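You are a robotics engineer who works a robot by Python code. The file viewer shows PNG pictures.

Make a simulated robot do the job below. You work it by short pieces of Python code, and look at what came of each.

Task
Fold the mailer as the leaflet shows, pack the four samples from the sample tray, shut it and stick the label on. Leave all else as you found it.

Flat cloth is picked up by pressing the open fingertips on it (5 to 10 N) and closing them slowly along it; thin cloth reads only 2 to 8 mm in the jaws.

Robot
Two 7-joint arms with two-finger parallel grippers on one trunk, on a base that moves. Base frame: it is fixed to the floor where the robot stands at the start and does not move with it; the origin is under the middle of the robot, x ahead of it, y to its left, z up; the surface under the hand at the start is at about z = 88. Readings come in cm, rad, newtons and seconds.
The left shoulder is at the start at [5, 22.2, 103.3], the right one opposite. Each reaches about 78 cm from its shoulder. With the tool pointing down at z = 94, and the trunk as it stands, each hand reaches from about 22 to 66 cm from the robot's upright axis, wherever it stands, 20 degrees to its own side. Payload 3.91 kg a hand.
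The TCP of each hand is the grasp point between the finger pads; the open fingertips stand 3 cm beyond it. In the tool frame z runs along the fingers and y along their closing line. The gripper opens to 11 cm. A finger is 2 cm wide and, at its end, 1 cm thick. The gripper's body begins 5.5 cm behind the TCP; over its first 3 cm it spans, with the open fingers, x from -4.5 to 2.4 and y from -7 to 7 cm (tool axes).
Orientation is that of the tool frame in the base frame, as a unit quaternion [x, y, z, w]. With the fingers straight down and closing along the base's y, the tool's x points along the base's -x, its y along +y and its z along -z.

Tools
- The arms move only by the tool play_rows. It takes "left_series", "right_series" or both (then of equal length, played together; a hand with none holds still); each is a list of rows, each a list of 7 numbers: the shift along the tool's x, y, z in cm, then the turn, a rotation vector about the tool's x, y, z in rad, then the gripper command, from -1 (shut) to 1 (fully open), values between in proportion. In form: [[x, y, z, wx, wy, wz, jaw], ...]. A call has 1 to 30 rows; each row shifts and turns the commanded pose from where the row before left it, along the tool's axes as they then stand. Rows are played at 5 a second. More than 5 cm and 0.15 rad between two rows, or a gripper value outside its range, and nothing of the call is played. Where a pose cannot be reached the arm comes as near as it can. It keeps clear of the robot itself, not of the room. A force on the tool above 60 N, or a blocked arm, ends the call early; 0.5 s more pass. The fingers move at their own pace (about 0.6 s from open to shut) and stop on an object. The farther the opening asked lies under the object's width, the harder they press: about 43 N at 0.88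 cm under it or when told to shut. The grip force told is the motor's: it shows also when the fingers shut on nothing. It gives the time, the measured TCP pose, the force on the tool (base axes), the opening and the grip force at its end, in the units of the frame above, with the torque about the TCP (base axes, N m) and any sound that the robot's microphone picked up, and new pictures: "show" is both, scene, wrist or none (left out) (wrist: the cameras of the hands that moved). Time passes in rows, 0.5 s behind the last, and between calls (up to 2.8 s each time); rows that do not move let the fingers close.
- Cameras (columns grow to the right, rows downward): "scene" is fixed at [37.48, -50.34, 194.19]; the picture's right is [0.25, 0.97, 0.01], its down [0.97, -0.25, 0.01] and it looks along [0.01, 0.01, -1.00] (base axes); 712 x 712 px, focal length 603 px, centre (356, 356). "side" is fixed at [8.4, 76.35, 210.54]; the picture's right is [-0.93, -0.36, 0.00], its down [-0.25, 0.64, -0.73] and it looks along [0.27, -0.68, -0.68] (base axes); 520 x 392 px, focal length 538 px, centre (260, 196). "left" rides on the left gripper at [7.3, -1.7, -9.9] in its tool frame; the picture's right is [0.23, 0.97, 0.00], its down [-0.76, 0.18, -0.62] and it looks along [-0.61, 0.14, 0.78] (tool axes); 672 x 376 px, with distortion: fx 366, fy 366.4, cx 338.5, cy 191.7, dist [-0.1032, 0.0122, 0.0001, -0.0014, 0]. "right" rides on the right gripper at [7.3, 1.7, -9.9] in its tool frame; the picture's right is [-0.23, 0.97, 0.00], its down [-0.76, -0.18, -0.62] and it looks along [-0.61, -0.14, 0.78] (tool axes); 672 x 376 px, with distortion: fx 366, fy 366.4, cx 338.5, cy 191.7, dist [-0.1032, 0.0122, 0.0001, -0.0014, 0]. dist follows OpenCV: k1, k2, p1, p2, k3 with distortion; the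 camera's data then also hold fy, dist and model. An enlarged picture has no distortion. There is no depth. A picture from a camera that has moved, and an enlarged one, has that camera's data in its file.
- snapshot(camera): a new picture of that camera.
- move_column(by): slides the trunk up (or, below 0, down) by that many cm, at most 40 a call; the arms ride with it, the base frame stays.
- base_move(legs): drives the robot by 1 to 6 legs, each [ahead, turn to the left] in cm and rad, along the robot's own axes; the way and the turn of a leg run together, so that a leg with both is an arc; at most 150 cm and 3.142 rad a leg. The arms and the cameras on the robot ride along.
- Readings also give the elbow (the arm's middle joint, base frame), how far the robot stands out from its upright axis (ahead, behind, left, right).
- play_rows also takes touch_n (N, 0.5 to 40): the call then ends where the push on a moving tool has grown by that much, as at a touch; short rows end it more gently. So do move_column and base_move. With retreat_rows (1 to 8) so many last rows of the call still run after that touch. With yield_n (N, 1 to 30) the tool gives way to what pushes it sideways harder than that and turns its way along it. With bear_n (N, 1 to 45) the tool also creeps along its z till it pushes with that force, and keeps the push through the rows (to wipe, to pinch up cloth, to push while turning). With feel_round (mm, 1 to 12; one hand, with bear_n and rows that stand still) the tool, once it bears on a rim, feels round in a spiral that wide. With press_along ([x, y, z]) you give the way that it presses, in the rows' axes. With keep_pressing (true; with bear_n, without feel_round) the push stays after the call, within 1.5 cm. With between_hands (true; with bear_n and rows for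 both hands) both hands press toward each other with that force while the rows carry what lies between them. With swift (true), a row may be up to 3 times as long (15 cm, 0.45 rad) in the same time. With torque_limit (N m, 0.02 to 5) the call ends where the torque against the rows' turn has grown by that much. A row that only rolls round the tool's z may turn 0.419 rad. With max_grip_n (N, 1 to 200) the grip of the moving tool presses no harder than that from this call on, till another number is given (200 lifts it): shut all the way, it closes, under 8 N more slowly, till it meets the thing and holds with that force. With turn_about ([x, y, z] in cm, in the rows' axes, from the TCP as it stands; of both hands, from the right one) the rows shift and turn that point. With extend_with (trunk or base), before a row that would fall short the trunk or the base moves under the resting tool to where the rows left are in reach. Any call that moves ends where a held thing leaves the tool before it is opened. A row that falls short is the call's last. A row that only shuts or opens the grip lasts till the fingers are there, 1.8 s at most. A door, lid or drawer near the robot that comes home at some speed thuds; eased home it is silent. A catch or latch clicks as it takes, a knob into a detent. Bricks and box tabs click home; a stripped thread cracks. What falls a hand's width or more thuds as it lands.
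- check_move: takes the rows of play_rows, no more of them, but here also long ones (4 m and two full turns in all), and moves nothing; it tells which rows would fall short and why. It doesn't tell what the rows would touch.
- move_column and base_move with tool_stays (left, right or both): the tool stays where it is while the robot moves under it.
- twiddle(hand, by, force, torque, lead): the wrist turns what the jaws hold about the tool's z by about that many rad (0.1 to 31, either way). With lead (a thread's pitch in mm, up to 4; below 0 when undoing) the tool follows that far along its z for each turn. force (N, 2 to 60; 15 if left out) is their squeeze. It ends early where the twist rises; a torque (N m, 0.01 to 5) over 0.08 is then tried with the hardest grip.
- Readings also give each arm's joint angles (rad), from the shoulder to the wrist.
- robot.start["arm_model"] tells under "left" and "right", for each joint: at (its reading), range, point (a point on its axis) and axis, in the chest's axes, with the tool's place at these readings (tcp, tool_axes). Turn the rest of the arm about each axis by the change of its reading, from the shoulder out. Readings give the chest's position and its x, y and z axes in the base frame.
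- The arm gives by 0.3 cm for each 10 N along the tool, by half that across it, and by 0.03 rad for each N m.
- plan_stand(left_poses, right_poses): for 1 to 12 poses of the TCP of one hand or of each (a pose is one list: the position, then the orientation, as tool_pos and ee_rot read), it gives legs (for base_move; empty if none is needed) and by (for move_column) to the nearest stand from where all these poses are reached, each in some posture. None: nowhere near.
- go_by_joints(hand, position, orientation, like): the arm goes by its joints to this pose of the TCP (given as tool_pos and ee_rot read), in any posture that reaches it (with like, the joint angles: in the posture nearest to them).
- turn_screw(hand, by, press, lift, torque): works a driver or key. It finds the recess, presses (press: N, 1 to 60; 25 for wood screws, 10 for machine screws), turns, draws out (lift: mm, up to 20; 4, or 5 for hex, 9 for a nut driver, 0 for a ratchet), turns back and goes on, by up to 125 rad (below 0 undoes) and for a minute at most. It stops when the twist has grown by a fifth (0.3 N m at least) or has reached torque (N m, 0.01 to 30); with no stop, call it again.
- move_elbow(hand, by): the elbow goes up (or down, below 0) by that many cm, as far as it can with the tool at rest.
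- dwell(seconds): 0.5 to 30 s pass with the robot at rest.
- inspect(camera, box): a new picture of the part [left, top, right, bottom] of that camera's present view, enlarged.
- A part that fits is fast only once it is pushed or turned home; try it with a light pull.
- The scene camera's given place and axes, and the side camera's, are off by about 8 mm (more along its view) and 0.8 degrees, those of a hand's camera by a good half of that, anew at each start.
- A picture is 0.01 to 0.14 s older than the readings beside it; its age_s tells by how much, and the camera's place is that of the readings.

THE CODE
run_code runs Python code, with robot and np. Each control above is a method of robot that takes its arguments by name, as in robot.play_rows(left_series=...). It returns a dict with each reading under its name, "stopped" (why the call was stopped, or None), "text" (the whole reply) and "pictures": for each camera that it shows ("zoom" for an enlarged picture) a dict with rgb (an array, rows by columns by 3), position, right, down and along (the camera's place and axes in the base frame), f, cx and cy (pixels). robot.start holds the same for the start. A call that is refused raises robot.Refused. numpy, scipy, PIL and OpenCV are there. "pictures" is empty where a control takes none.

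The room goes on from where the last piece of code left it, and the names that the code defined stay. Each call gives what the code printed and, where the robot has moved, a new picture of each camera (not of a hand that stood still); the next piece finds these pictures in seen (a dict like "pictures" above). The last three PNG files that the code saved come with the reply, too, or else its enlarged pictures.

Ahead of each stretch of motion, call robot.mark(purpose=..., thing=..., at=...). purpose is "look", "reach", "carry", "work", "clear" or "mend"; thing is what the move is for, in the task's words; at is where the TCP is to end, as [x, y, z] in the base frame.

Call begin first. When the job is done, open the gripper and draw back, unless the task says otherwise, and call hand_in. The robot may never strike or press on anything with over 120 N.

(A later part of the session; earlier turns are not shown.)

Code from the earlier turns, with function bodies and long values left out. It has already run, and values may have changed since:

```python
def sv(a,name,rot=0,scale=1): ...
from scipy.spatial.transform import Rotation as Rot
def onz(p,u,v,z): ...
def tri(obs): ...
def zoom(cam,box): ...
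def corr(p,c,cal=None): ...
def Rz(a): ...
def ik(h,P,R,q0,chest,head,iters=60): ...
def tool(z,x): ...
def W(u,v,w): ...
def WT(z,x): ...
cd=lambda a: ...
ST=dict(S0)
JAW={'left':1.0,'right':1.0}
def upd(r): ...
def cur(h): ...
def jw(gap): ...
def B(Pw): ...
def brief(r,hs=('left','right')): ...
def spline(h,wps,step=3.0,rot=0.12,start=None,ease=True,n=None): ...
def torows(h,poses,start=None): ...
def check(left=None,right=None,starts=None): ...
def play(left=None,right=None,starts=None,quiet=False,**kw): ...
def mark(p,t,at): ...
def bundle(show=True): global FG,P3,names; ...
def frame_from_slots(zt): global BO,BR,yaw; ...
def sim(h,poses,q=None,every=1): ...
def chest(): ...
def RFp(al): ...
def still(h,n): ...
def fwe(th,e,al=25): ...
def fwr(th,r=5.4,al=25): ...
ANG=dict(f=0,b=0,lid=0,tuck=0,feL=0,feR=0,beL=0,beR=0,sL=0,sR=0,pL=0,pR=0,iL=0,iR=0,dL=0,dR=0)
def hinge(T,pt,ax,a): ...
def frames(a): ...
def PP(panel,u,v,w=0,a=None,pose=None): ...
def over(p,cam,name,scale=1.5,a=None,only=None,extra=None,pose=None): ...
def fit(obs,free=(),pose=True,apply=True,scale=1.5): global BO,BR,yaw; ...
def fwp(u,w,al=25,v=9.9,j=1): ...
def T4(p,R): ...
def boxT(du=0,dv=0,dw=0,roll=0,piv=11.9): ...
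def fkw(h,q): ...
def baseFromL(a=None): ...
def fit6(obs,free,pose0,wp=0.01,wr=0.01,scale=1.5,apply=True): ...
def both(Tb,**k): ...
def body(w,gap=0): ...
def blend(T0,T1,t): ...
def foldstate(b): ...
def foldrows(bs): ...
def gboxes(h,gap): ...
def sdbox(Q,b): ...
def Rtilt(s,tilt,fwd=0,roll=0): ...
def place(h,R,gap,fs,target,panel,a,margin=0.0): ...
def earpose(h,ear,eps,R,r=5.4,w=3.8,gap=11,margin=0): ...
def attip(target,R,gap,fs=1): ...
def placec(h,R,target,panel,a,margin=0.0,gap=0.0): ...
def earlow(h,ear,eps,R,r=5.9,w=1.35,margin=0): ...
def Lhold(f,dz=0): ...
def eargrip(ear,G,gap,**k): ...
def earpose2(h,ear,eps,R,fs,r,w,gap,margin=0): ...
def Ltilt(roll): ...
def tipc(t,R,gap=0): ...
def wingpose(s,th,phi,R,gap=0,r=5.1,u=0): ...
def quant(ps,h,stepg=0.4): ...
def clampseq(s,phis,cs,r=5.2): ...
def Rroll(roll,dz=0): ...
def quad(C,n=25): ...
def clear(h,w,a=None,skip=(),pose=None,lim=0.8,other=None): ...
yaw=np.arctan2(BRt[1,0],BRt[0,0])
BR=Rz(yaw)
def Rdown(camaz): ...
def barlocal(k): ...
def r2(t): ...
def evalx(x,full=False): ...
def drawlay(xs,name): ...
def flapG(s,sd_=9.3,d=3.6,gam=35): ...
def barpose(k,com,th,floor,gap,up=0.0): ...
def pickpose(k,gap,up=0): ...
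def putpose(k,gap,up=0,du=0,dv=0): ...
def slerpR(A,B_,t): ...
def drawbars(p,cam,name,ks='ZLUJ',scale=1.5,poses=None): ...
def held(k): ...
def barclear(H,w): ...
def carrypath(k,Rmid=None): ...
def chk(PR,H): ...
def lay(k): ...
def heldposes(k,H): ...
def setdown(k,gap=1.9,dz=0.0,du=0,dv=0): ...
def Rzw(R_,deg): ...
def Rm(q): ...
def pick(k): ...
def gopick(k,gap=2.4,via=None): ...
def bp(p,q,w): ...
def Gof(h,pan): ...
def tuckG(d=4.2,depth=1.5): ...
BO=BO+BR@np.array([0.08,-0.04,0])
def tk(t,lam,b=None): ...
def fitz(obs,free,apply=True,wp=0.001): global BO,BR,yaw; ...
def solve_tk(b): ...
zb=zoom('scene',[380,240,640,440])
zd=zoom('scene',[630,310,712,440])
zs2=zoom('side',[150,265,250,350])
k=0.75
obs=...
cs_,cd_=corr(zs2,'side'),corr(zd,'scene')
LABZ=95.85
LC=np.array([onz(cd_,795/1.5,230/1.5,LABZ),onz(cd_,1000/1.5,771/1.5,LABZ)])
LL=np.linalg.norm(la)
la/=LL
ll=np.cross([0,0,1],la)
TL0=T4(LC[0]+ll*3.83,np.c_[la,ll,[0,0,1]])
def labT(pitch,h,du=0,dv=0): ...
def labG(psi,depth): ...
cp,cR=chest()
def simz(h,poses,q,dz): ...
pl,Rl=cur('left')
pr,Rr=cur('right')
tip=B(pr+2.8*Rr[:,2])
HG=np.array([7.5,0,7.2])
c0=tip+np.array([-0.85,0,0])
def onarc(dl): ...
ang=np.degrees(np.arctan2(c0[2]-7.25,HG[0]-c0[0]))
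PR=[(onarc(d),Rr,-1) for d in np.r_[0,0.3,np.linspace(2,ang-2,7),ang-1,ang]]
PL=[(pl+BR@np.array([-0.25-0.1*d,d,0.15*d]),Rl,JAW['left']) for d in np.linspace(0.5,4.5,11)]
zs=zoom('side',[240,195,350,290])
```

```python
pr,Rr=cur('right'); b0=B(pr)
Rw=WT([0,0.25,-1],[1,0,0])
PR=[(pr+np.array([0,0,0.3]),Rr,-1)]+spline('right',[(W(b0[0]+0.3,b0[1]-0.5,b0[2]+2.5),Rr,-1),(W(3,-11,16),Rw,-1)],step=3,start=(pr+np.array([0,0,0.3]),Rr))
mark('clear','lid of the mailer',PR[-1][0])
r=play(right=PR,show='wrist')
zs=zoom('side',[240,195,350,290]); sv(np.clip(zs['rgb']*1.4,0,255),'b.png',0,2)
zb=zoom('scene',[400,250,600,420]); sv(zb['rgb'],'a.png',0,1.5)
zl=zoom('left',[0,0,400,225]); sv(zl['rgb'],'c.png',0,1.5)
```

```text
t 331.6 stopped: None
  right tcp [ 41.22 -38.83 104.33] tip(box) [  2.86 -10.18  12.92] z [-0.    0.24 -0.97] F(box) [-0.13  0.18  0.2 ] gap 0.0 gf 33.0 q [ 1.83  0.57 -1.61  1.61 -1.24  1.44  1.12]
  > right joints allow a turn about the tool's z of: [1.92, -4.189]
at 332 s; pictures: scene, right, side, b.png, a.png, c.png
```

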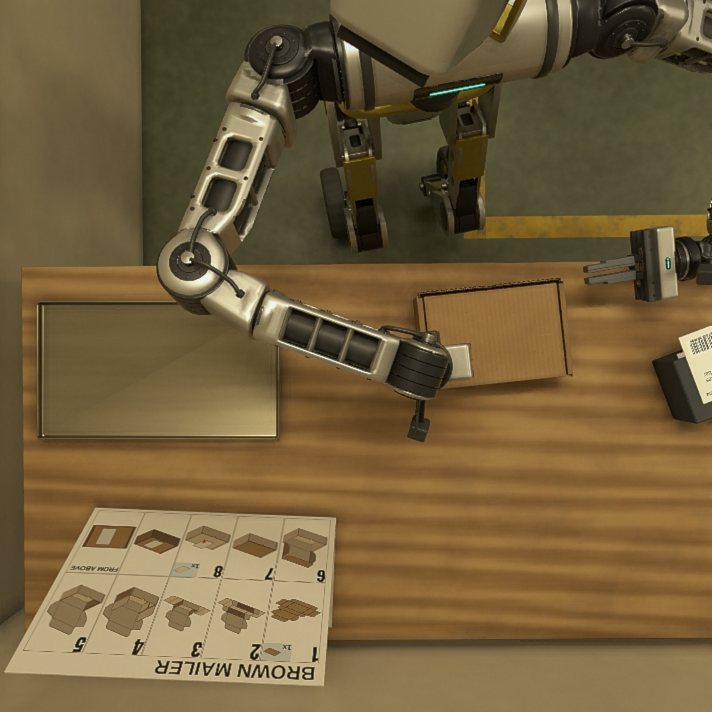

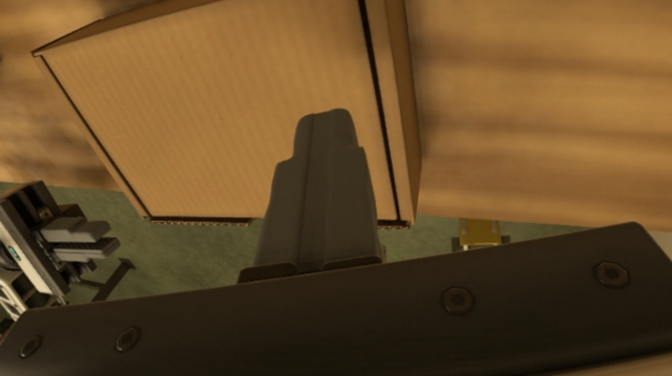

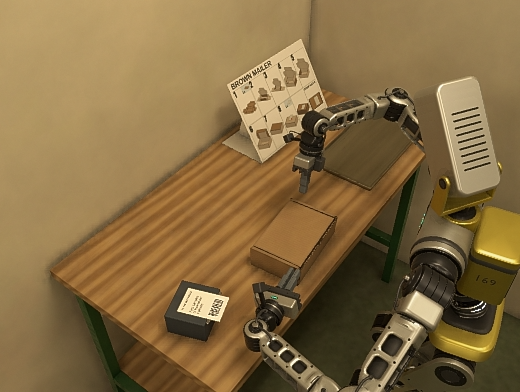

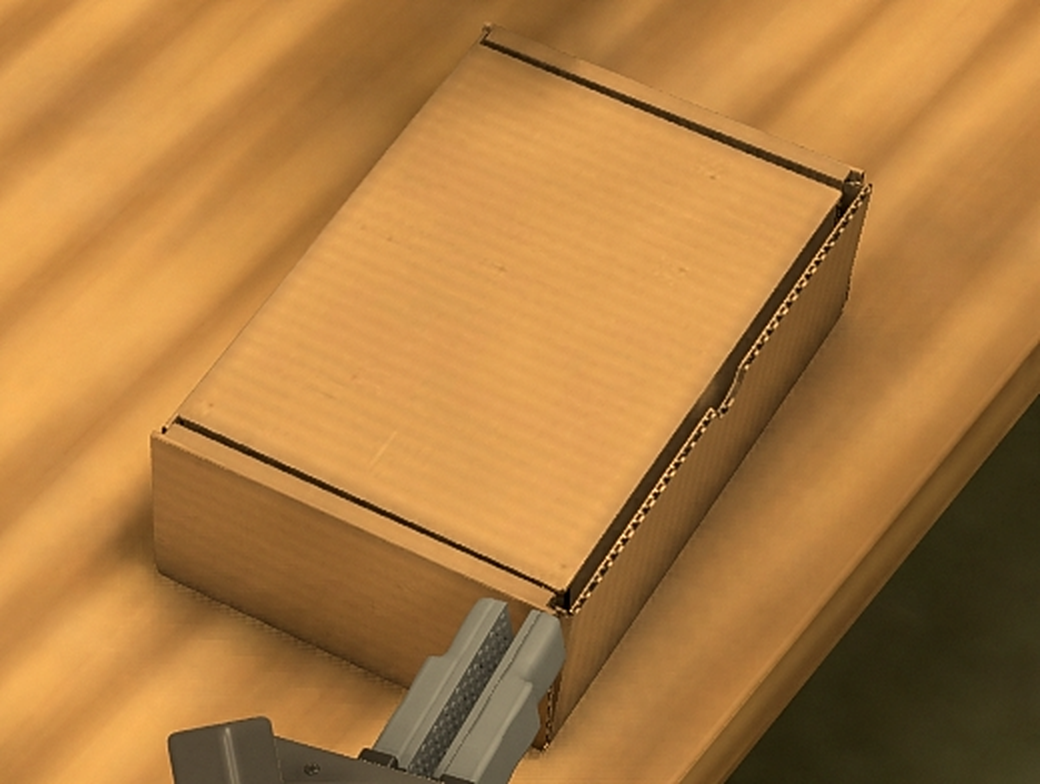

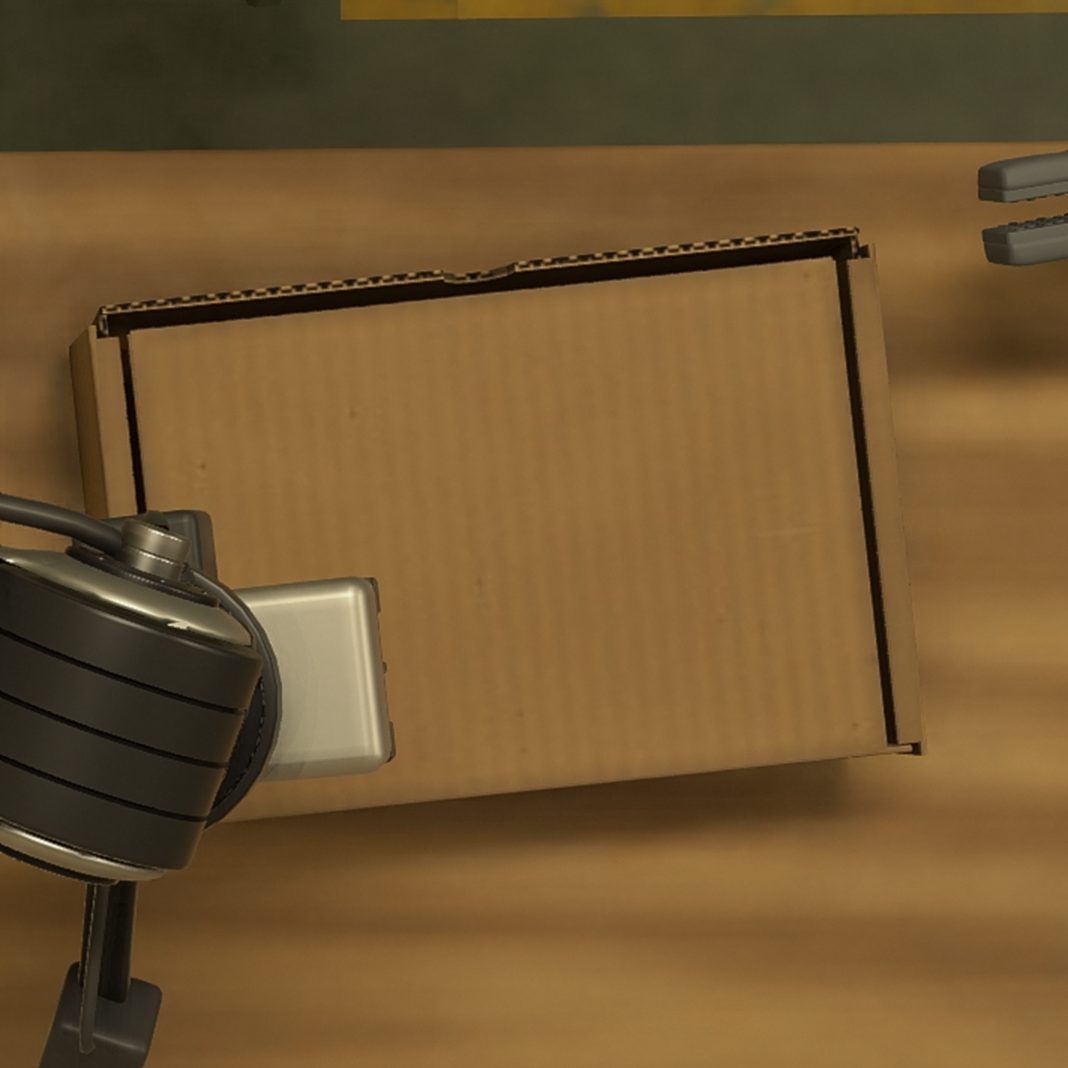

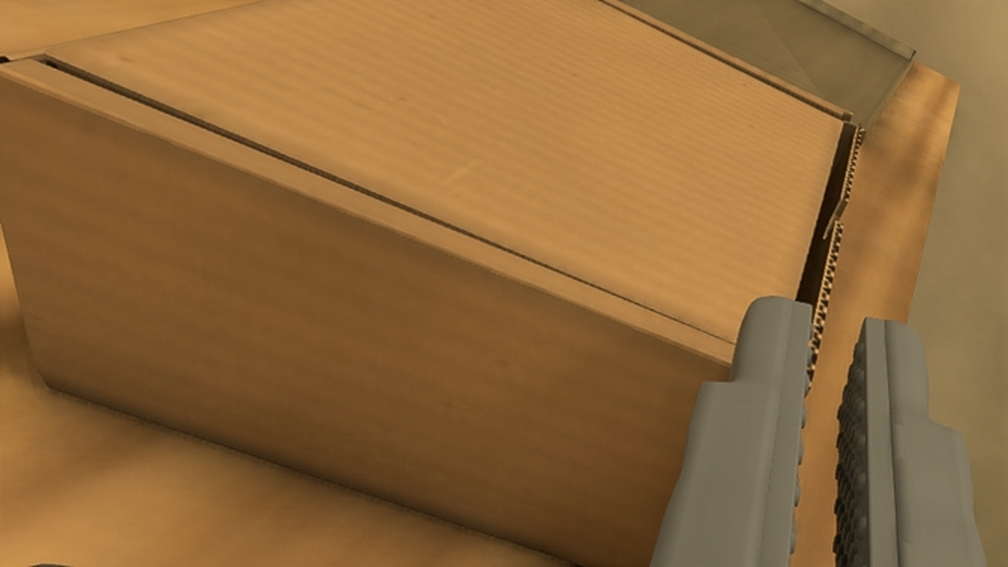

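```python
obs=[('scene',zb,'f',-14.96,11.6,-0.11,855,233),('scene',zb,'f',-14.96,-11.6,-0.11,103,311),('scene',zb,'sL',-7.79,19.22,-0.11,870,246),('scene',zb,'sL',7.79,19.22,-0.11,922,754),('scene',zb,'sR',-7.79,-19.22,-0.11,94,327),
('scene',zb,'b',15.03,11.6,-0.11,911,748),('scene',zb,'lid',29.97,10.78,-0.18,835,259),('scene',zb,'lid',29.97,-10.78,-0.18,131,333),('side',zs,'lid',29.97,10.78,-0.18,566*.75,592*.75),('side',zs,'lid',29.97,-10.78,-0.18,840*.75,194*.75)]
ANG.update(lid=89,tuck=88); fitz(obs,('f','b','lid')); ANG['lid']=180.8-ANG['b']; print(BO,np.degrees(yaw))
pl,Rl=cur('left')
def labpath(psi):
    G=labG(psi,2.0-np.sin(np.radians(psi))); M=TL0@G; w=(M[:3,3],M[:3,:3],jw(2)); pre=(w[0]-4*w[1][:,2],w[1],jw(2))
    M2=labT(10,0)@G; w2=(M2[:3,3],M2[:3,:3],jw(0)); M3=labT(10,3)@G; w3=(M3[:3,3],M3[:3,:3],jw(0))
    P1=spline('left',[(pl+BR@np.array([-0.5,4,1.5]),slerpR(Rl,w[1],0.15),0),pre],n=12)+[w]+spline('left',[(w[0]+np.array([-2,-1,4]),w[1],-1),w3,w2],start=w[:2],n=12)
    return P1
for psi in (30,20,10):
    P1=labpath(psi); print(psi); check(left=P1)
```

```text
shift [ 0.06 -0.02 -0.04] {'f': 86.4, 'b': 92.5, 'lid': 88.8} res [ 0.12 -0.01 -0.11  0.01  0.06 -0.02  0.08  0.05 -0.08 -0.03  0.05 -0.09 -0.08  0.01 -0.09 -0.03 -0.16  0.    0.04 -0.06]
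[ 40.17 -27.62  88.5 ] -9.136164433009307
30
25 rows; left hand would fall short: row 20, 21, 22, 23, 24 (row 20: joint 4, 7 at its end (1 is at the shoulder); short by 3.0 cm and 0.017 rad; another posture of the arm reaches the last pose; with extend_with the robot looks for a place from which the rows are in reach)
20
25 rows; left hand would fall short: row 19, 20, 21, 22, 23, 24, 25 (row 19: joint 4, 7 at its end (1 is at the shoulder); short by 2.5 cm and 0.017 rad; another posture of the arm reaches the last pose; with extend_with the robot looks for a place from which the rows are in reach)
10
25 rows; left hand would fall short: row 19, 20, 21, 22, 23, 24, 25 (row 19: joint 4, 7 at its end (1 is at the shoulder); short by 5.6 cm and 0.035 rad; another posture of the arm reaches the last pose; with extend_with the robot looks for a place from which the rows are in reach)
at 332 s; pictures: scene, side
```

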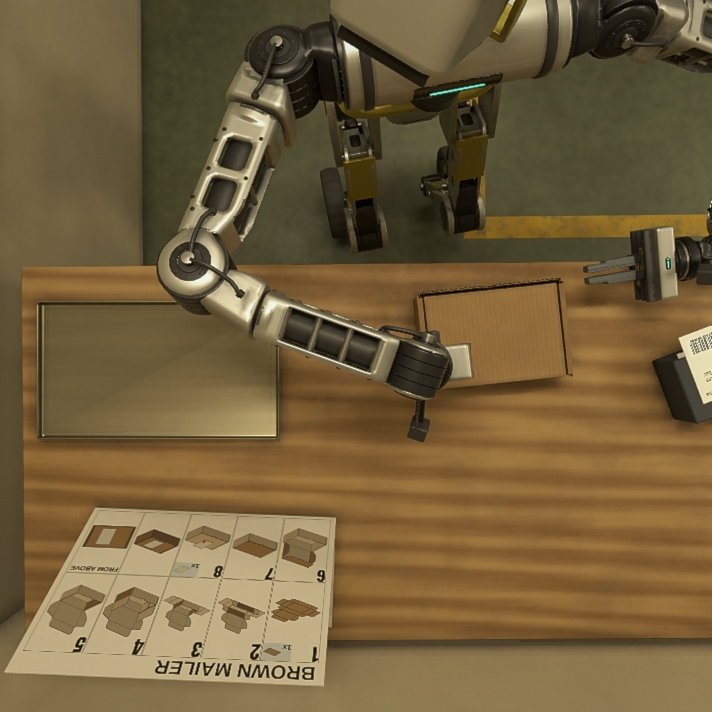

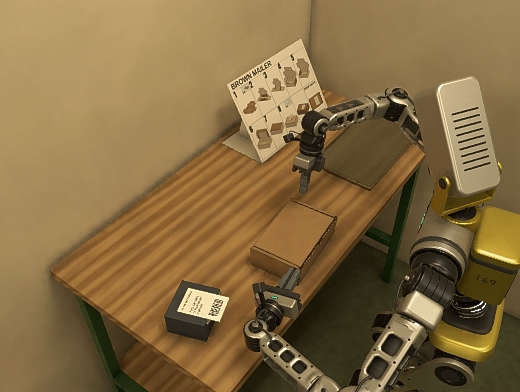

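```python
def labG(psi,depth,cam=1):
    c_,s_=np.cos(np.radians(psi)),np.sin(np.radians(psi)); z=np.array([c_,-s_,0]); x=cam*np.array([s_,c_,0])
    return T4(np.array([depth,0,0])-2.8*z,tool(z,x))
def labpath(psi,cam,off=np.zeros(3),pitch=10):
    G=labG(psi,2.0-np.sin(np.radians(psi)),cam); M=TL0@G; w=(M[:3,3],M[:3,:3],jw(2)); pre=(w[0]-4*w[1][:,2],w[1],jw(2))
    M2=labT(pitch,0)@G; w2=(M2[:3,3],M2[:3,:3],jw(0)); M3=labT(pitch,3)@G; w3=(M3[:3,3],M3[:3,:3],jw(0))
    P1=spline('left',[(pl+BR@np.array([-0.5,4,1.5]),slerpR(Rl,w[1],0.15),0),pre],n=12)+[w]+spline('left',[(w[0]+np.array([-2,-1,4]),w[1],-1),w3,w2],start=w[:2],n=12)
    P1+=[(w2[0]-6*w2[1][:,2],w2[1],0)]
    return [(p+off,R_,j) for p,R_,j in P1]
def chk2(P):
    t=robot.check_move(left_series=torows('left',P))['text']; return t[:150]
for cam in (1,-1):
    for psi in (15,30,42):
        for off in ((0,0,0),(0,0,-8)):
            print(cam,psi,off,chk2(labpath(psi,cam,np.array(off,float))))
```

```text
1 15 (0, 0, 0) left hand would fall short: row 19, 20, 21, 22, 23, 24, 25, 26 (row 19: joint 4, 7 at its end (1 is at the shoulder); short by 4.1 cm and 0.017 rad; t
1 15 (0, 0, -8) every row is in reach
1 30 (0, 0, 0) left hand would fall short: row 20, 21, 22, 23, 24, 26 (row 20: joint 4, 7 at its end (1 is at the shoulder); short by 3.0 cm and 0.017 rad; the last 
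1 30 (0, 0, -8) every row is in reach
1 42 (0, 0, 0) left hand would fall short: row 26 (row 26: joint 4 at its end (1 is at the shoulder); short by 2.2 cm and 0.0 rad; the last pose is in reach with the
1 42 (0, 0, -8) every row is in reach
-1 15 (0, 0, 0) left hand would fall short: row 19, 20, 21, 22, 23, 24, 25, 26 (row 19: joint 4 at its end (1 is at the shoulder); short by 4.1 cm and 0.017 rad; the 
-1 15 (0, 0, -8) left hand would fall short: row 8, 9, 10, 11, 12, 13, 14, 15, 16, 17, 18, 19, 20, 21, 22, 23 (row 8: joint 3, 7 at its end (1 is at the shoulder); sho
-1 30 (0, 0, 0) left hand would fall short: row 11, 12, 13, 14, 15, 16, 17, 18, 19, 20, 21, 22, 23, 24, 26 (row 11: joint 3, 7 at its end (1 is at the shoulder); shor
-1 30 (0, 0, -8) left hand would fall short: row 8, 9, 10, 11, 12, 13, 14, 15, 16, 17, 18, 19, 20, 21, 22, 23, 24, 25, 26 (row 8: joint 3, 7 at its end (1 is at the sh
-1 42 (0, 0, 0) left hand would fall short: row 10, 11, 12, 13, 14, 15, 16, 17, 18, 19, 20, 21, 22, 23, 24, 25, 26 (row 10: joint 3, 7 at its end (1 is at the shoulde
-1 42 (0, 0, -8) every row is in reach
at 332 s; pictures: scene, side
```

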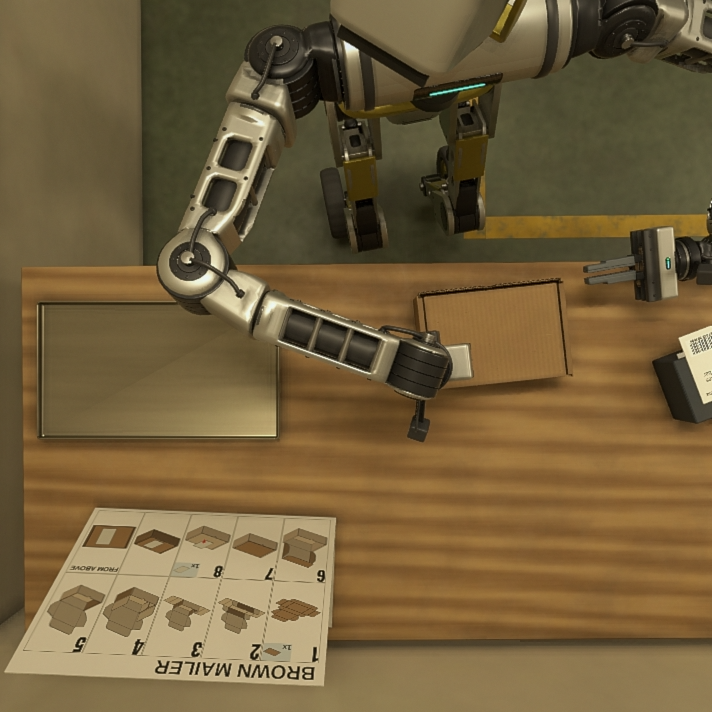

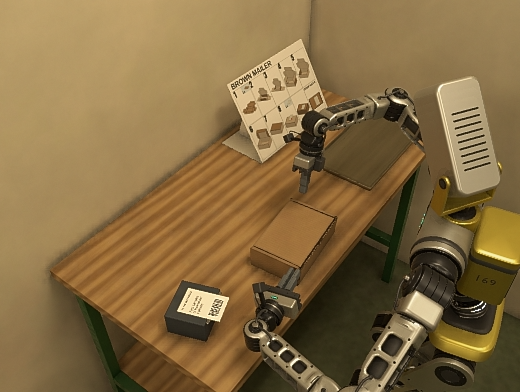

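```python
PSI=25; GLB=labG(PSI,1.55,1); M=TL0@GLB; wl=(M[:3,3],M[:3,:3],jw(2.2)); pre=(wl[0]-3.5*wl[1][:,2],wl[1],jw(2.2))
mark('reach','label on its dispenser',wl[0])
r=upd(robot.move_column(by=9)); brief(r,['left','right']); print(r['chest position'])
pl,Rl=cur('left')
PL=spline('left',[(pl*0.45+pre[0]*0.55+np.array([-2,1,0]),slerpR(Rl,wl[1],0.6),jw(2.2)),pre],step=3.5,rot=0.13); PL=[(p,R_,jw(2.2)) for p,R_,j in PL]
print(len(PL),[(i,c_) for i,w in enumerate(PL) for c_ in [clear('left',w,lim=1.2)] if c_])
M2=labT(10,0)@GLB; w2=(M2[:3,3],M2[:3,:3],-1); M3=labT(10,4)@GLB; w3=(M3[:3,3],M3[:3,:3],-1)
rest=[wl]+spline('left',[(wl[0]+np.array([-2,-1,5]),wl[1],-1),w3,w2],start=wl[:2],n=8)+[(w2[0]-6*w2[1][:,2],w2[1],0)]
print(robot.check_move(left_series=torows('left',PL[:-1][::2]+[PL[-1]]+rest))['text'])
```

```text
t 333.2 stopped: None
  left tcp [ 34.87  -8.94 106.88] tip(box) [-8.02 14.6  18.38] z [ 0.06 -1.    0.  ] F(box) [-0.5  -0.69 -0.1 ] gap 0.73 gf 0.1 q [ 0.35  1.15 -0.56  1.74 -0.38  1.21 -1.49]
  right tcp [ 41.37 -39.01 113.32] tip(box) [  2.98 -10.33  21.91] z [-0.    0.24 -0.97] F(box) [-0.31  0.05  0.3 ] gap 0.0 gf 33.5 q [ 1.84  0.57 -1.63  1.61 -1.23  1.43  1.11]
[-4.58, -26.94, 122.18]
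19 [(17, [('label', 'tip-', 1.82)]), (18, [('label', 'tip-', 1.6)])]
every row is in reach
at 333 s; pictures: scene, right, left, side
```

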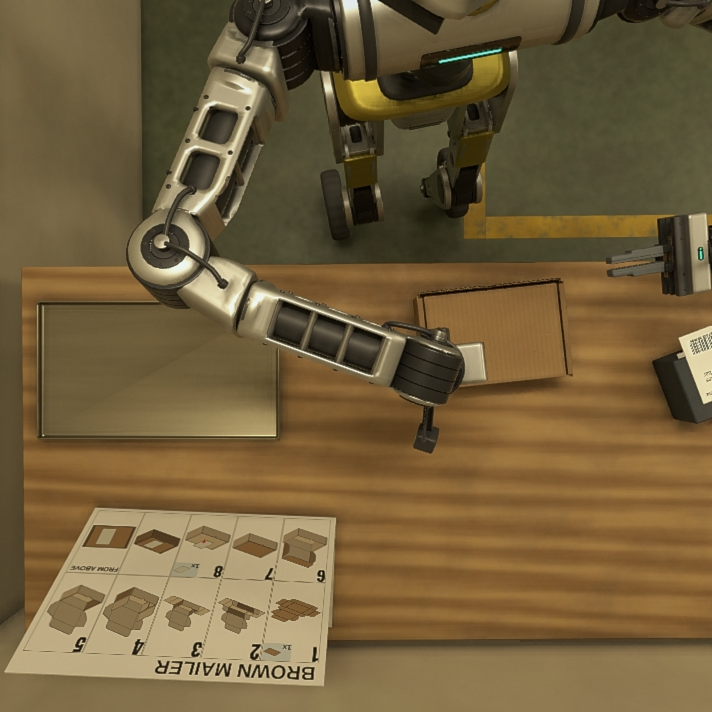

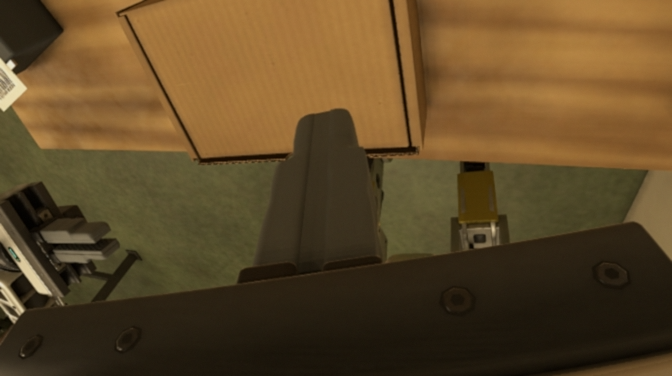

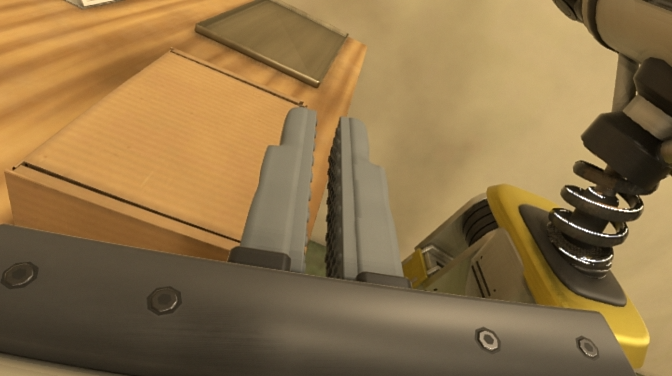

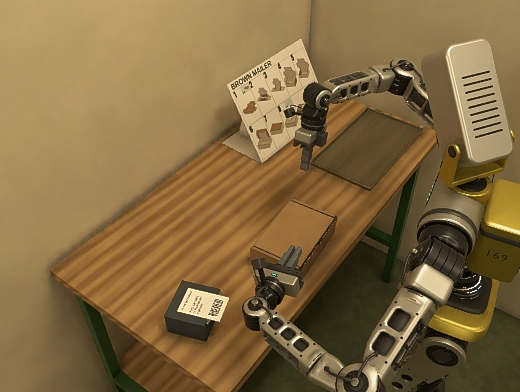

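```python
r=play(left=PL,show='wrist')
LCs=np.array([(TL0@np.array([a,b,0,1]))[:3] for a,b in((0,-3.83),(0,3.83),(11.38,3.83),(11.38,-3.83))])
over(r['pictures']['left'],'left','a.png',only=(),extra=list(LCs))
print(cur('left')[0],pre[0],r['left_elbow'])
zs2=zoom('side',[160,260,290,355]); sv(zs2['rgb'],'c.png',0,2)
```

```text
t 337.5 stopped: None
  left tcp [43.33  6.88 95.94] tip(box) [ 0.6  34.04  7.44] z [ 0.98 -0.17 -0.  ] F(box) [-0.41  0.64 -0.3 ] gap 2.24 gf 0.0 q [-0.4   1.04 -0.11  1.79  0.95  0.37 -1.6 ]
  > left joints allow a turn about the tool's z of: [3.142, -4.712]
[43.33  6.88 95.94] [43.35  7.   95.85] [-0.18, 20.35, 107.39]
at 337 s; pictures: scene, left, side, a.png, c.png
```

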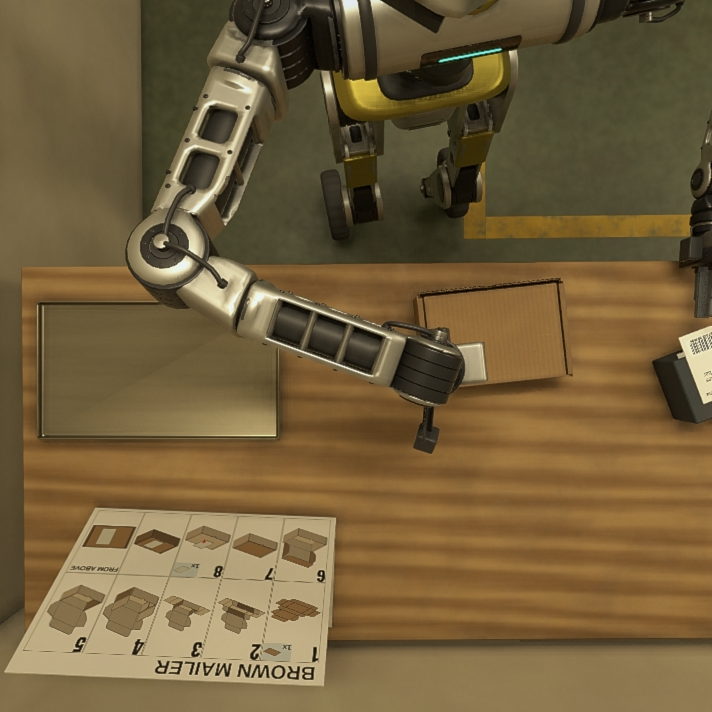

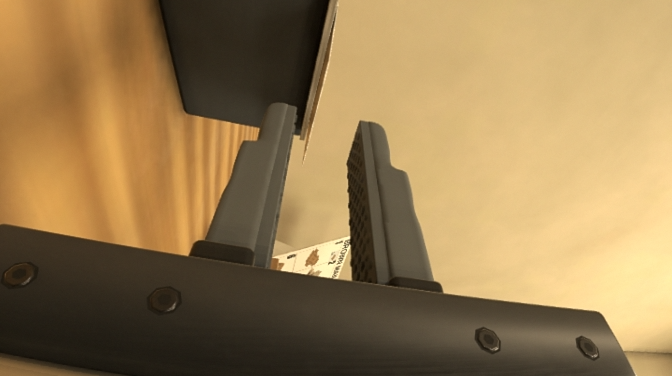

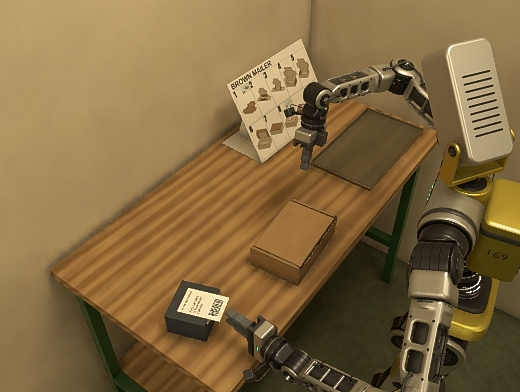

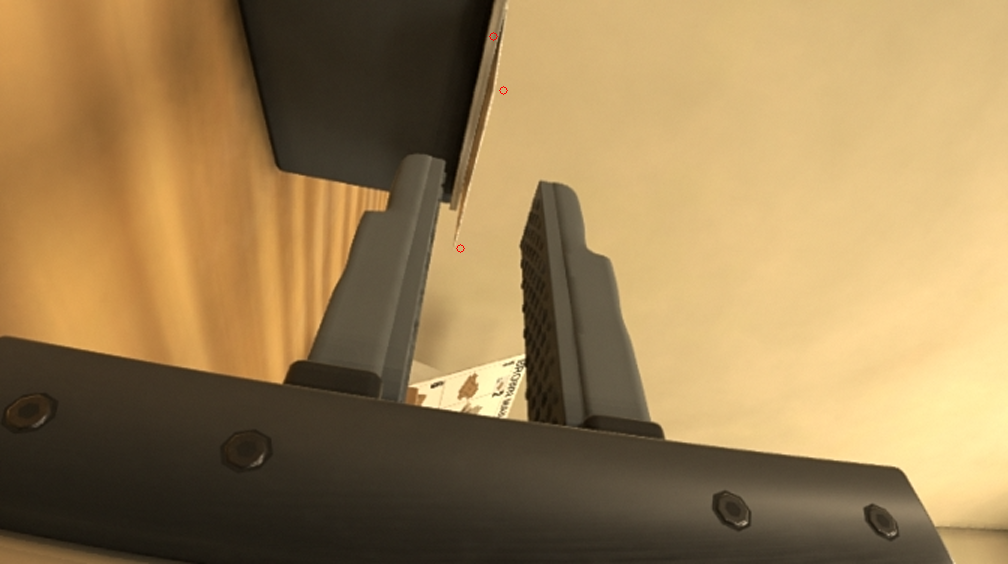

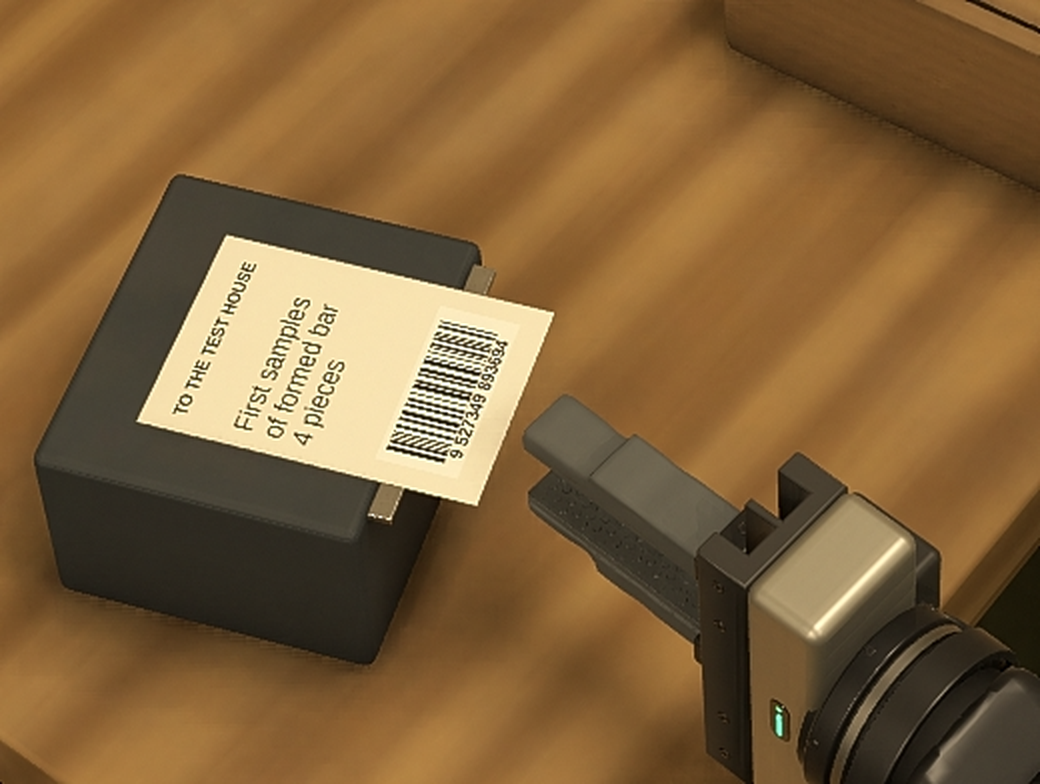

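```python
TL0[2,3]=95.70; M=TL0@GLB; wl=(M[:3,3],M[:3,:3],JAW['left'])
PL=[(p,R_,JAW['left']) for p,R_,j in spline('left',[wl],n=4)]+[wl]+[(wl[0],wl[1],-1)]*2
r=play(left=PL,show='wrist'); print(wl[0],r['left_ft_torque'])
zl=zoom('left',[220,0,420,200]); sv(zl['rgb'],'a.png',0,1.5)
zs2=zoom('side',[160,260,290,355]); sv(zs2['rgb'],'c.png',0,2)
```

```text
t 339.4 stopped: None
  left tcp [46.64  6.07 95.82] tip(box) [ 3.99 33.74  7.31] z [ 0.98 -0.18 -0.  ] F(box) [-0.11  0.08  0.1 ] gap 0.0 gf 37.2 q [-0.19  1.01 -0.25  1.71  0.9   0.32 -1.55]
  > left joints allow a turn about the tool's z of: [3.142, -4.712]
[46.66  5.84 95.7 ] [-0.02, 0.03, -0.01]
at 339 s; pictures: scene, left, side, a.png, c.png
```

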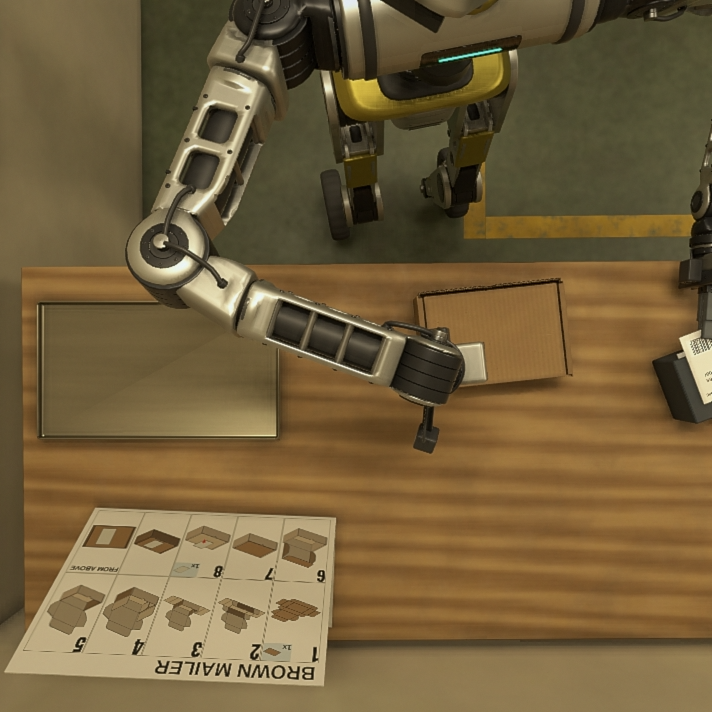

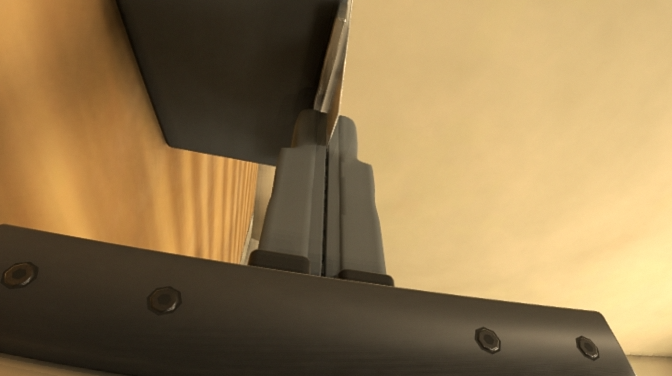

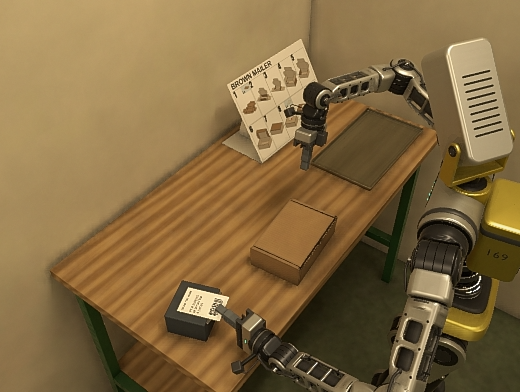

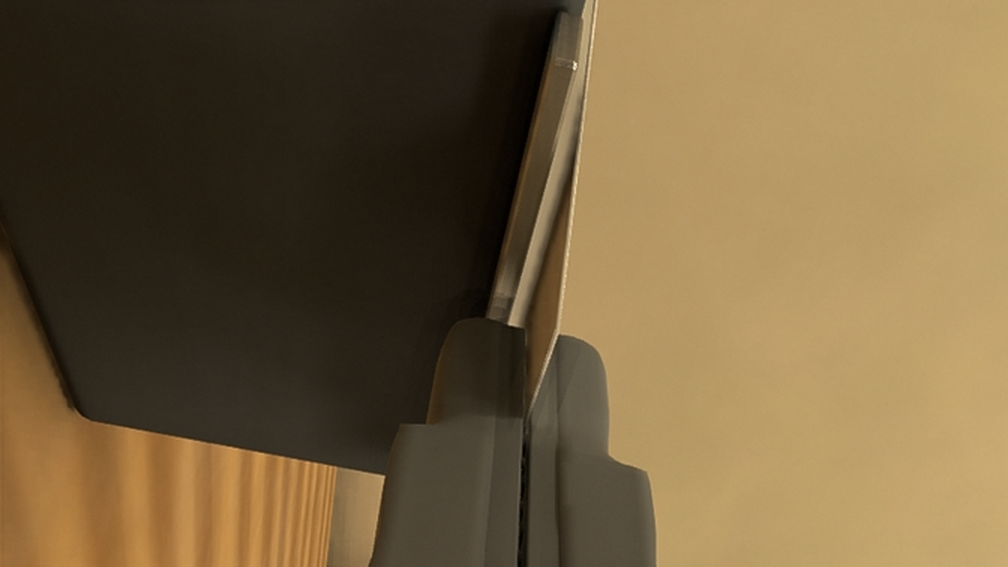

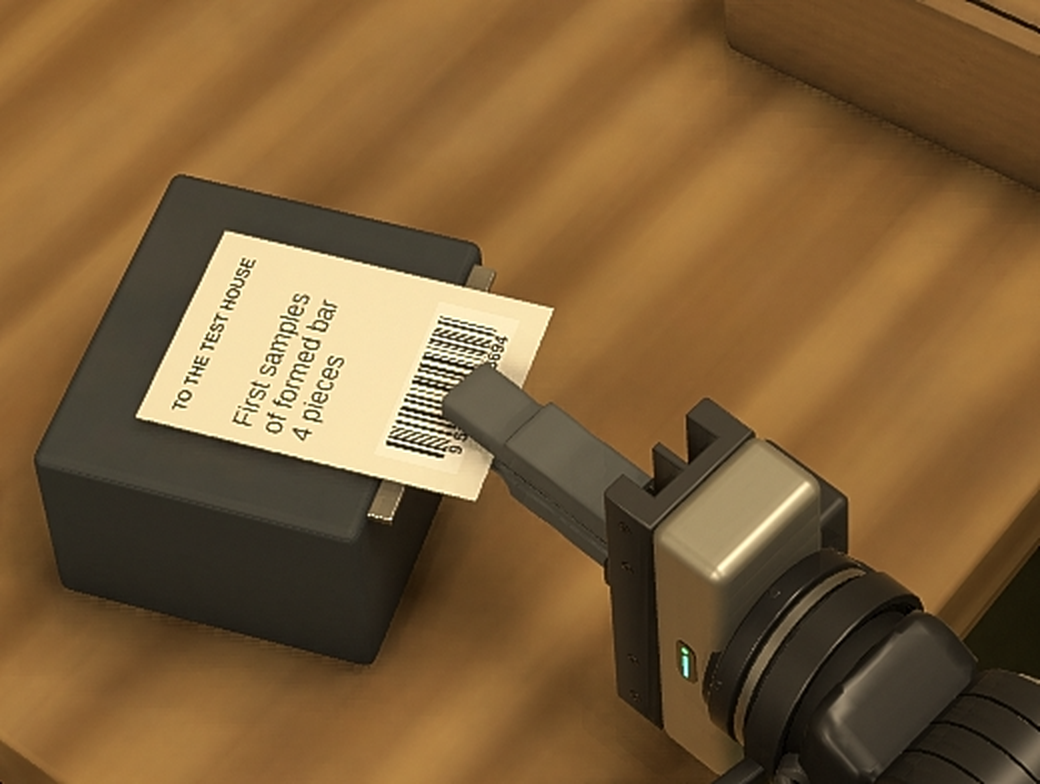

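```python
pl,Rl=cur('left'); TLn=TL0.copy(); TLn[2,3]=pl[2]; 
GLB=np.linalg.inv(TLn)@T4(pl,Rl)
# the jaws fix the label's plane
n_=GLB[:3,1]*np.sign(GLB[2,1]); Rc=Rot.align_vectors([[0,0,1]],[n_])[0].as_matrix(); GLB[:3,:3]=Rc@GLB[:3,:3]; GLB[2,3]=0; print(GLB[:3,3],n_)
def labT(pitch,h,du=0,dv=0,dy=0):
    Rr_=BR@Rz(np.radians(dy))@Rot.from_rotvec([0,np.radians(pitch),0]).as_matrix(); far=W(5.69+du,-2.05+dv,7.35+h)
    return T4(far-Rr_[:,0]*11.38,Rr_)
def labpose(*a,j=-1,**k): M=labT(*a,**k)@GLB; return (M[:3,3],M[:3,:3],j)
w3=labpose(8.5,0.8); w2=labpose(6,2.8,dv=5)
PL=spline('left',[(pl+np.array([-1.2,-0.5,2.5]),Rl,-1),w2,w3],step=3.2,rot=0.1)
def labpts(w): M=T4(w[0],w[1])@np.linalg.inv(GLB); return np.array([B((M@np.array([a,b,0,1]))[:3]) for a,b in((0,-3.83),(0,3.83),(11.38,3.83),(11.38,-3.83))])
print(len(PL),[labpts(w)[:,2].min().round(1) for w in PL])
Rw=WT([0,0.2,-1],[1,0,0]); tR=tipc((4.0,-2.3,11.0),Rw)
PR=spline('right',[(W(3.5,-8,19),Rw,-1),(tR[0],Rw,-1)],n=len(PL))
print([(i,c_) for i,w in enumerate(PL) for c_ in [clear('left',w,lim=0.9,skip=('label',),other=PR[i])] if c_])
check(left=PL+[labpose(8.5,0)],right=PR)
```

```text
[-0.98  1.41  0.  ] [ 0. -0.  1.]
16 [np.float64(8.8), np.float64(9.8), np.float64(10.0), np.float64(10.2), np.float64(10.3), np.float64(10.4), np.float64(10.4), np.float64(10.5), np.float64(10.4), np.float64(10.4), np.float64(10.3), np.float64(10.2), np.float64(10.2), np.float64(9.6), np.float64(8.8), np.float64(8.2)]
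[]
17 rows; every row is in reach
at 339 s; pictures: scene, side
```

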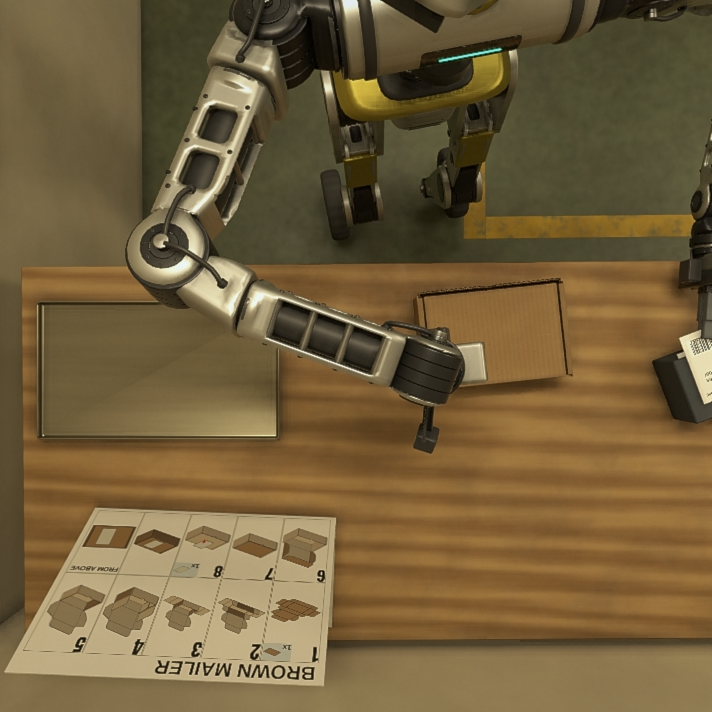

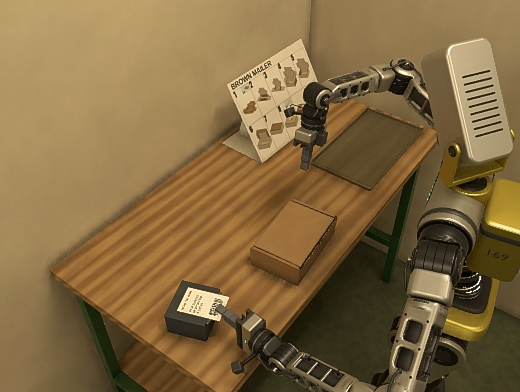

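```python
mark('carry','label onto the lid',labpose(8.5,0)[0])
r=play(left=PL,right=PR,show='wrist')
tg=[W(u,v,7.3) for u,v in((-5.69,-5.88),(-5.69,1.78),(5.69,1.78),(5.69,-5.88))]
pR_=r['pictures']['right']; over(pR_,'right','a.png',only=('lid','pL','pR','f'),extra=[W(*q) for q in labpts((*cur('left'),0))])
zs=zoom('side',[240,195,350,290]); sv(np.clip(zs['rgb']*1.2,0,255),'b.png',0,2)
zl=zoom('left',[200,0,440,200]); sv(zl['rgb'],'c.png',0,1.5)
print(labpts((*cur('left'),0)),r['left_elbow'])
```

```text
t 343.8 stopped: None
  left tcp [ 33.63 -27.44  98.34] tip(box) [-3.79 -2.13  9.46] z [ 0.9  -0.42 -0.13] F(box) [ 0.15  0.33 -0.4 ] gap 0.0 gf 36.5 q [-0.27  0.23 -0.56  2.24 -0.16 -0.46 -1.32]
  right tcp [ 43.79 -30.98 102.22] tip(box) [ 4.1  -2.16 10.78] z [-0.    0.19 -0.98] F(box) [ 0.28 -0.46 -0.6 ] gap 0.0 gf 33.1 q [ 1.66  0.29 -1.73  1.42 -1.39  1.27  1.18]
  > left joints allow a turn about the tool's z of: [3.665, 0.0]
  > right joints allow a turn about the tool's z of: [2.269, -4.189]
[[-5.5  -6.1   9.69]
 [-5.52  1.56  9.71]
 [ 5.75  1.59  8.12]
 [ 5.77 -6.07  8.1 ]] [-3.66, 1.12, 93.73]
at 344 s; pictures: scene, right, left, side, a.png, b.png, c.png
```

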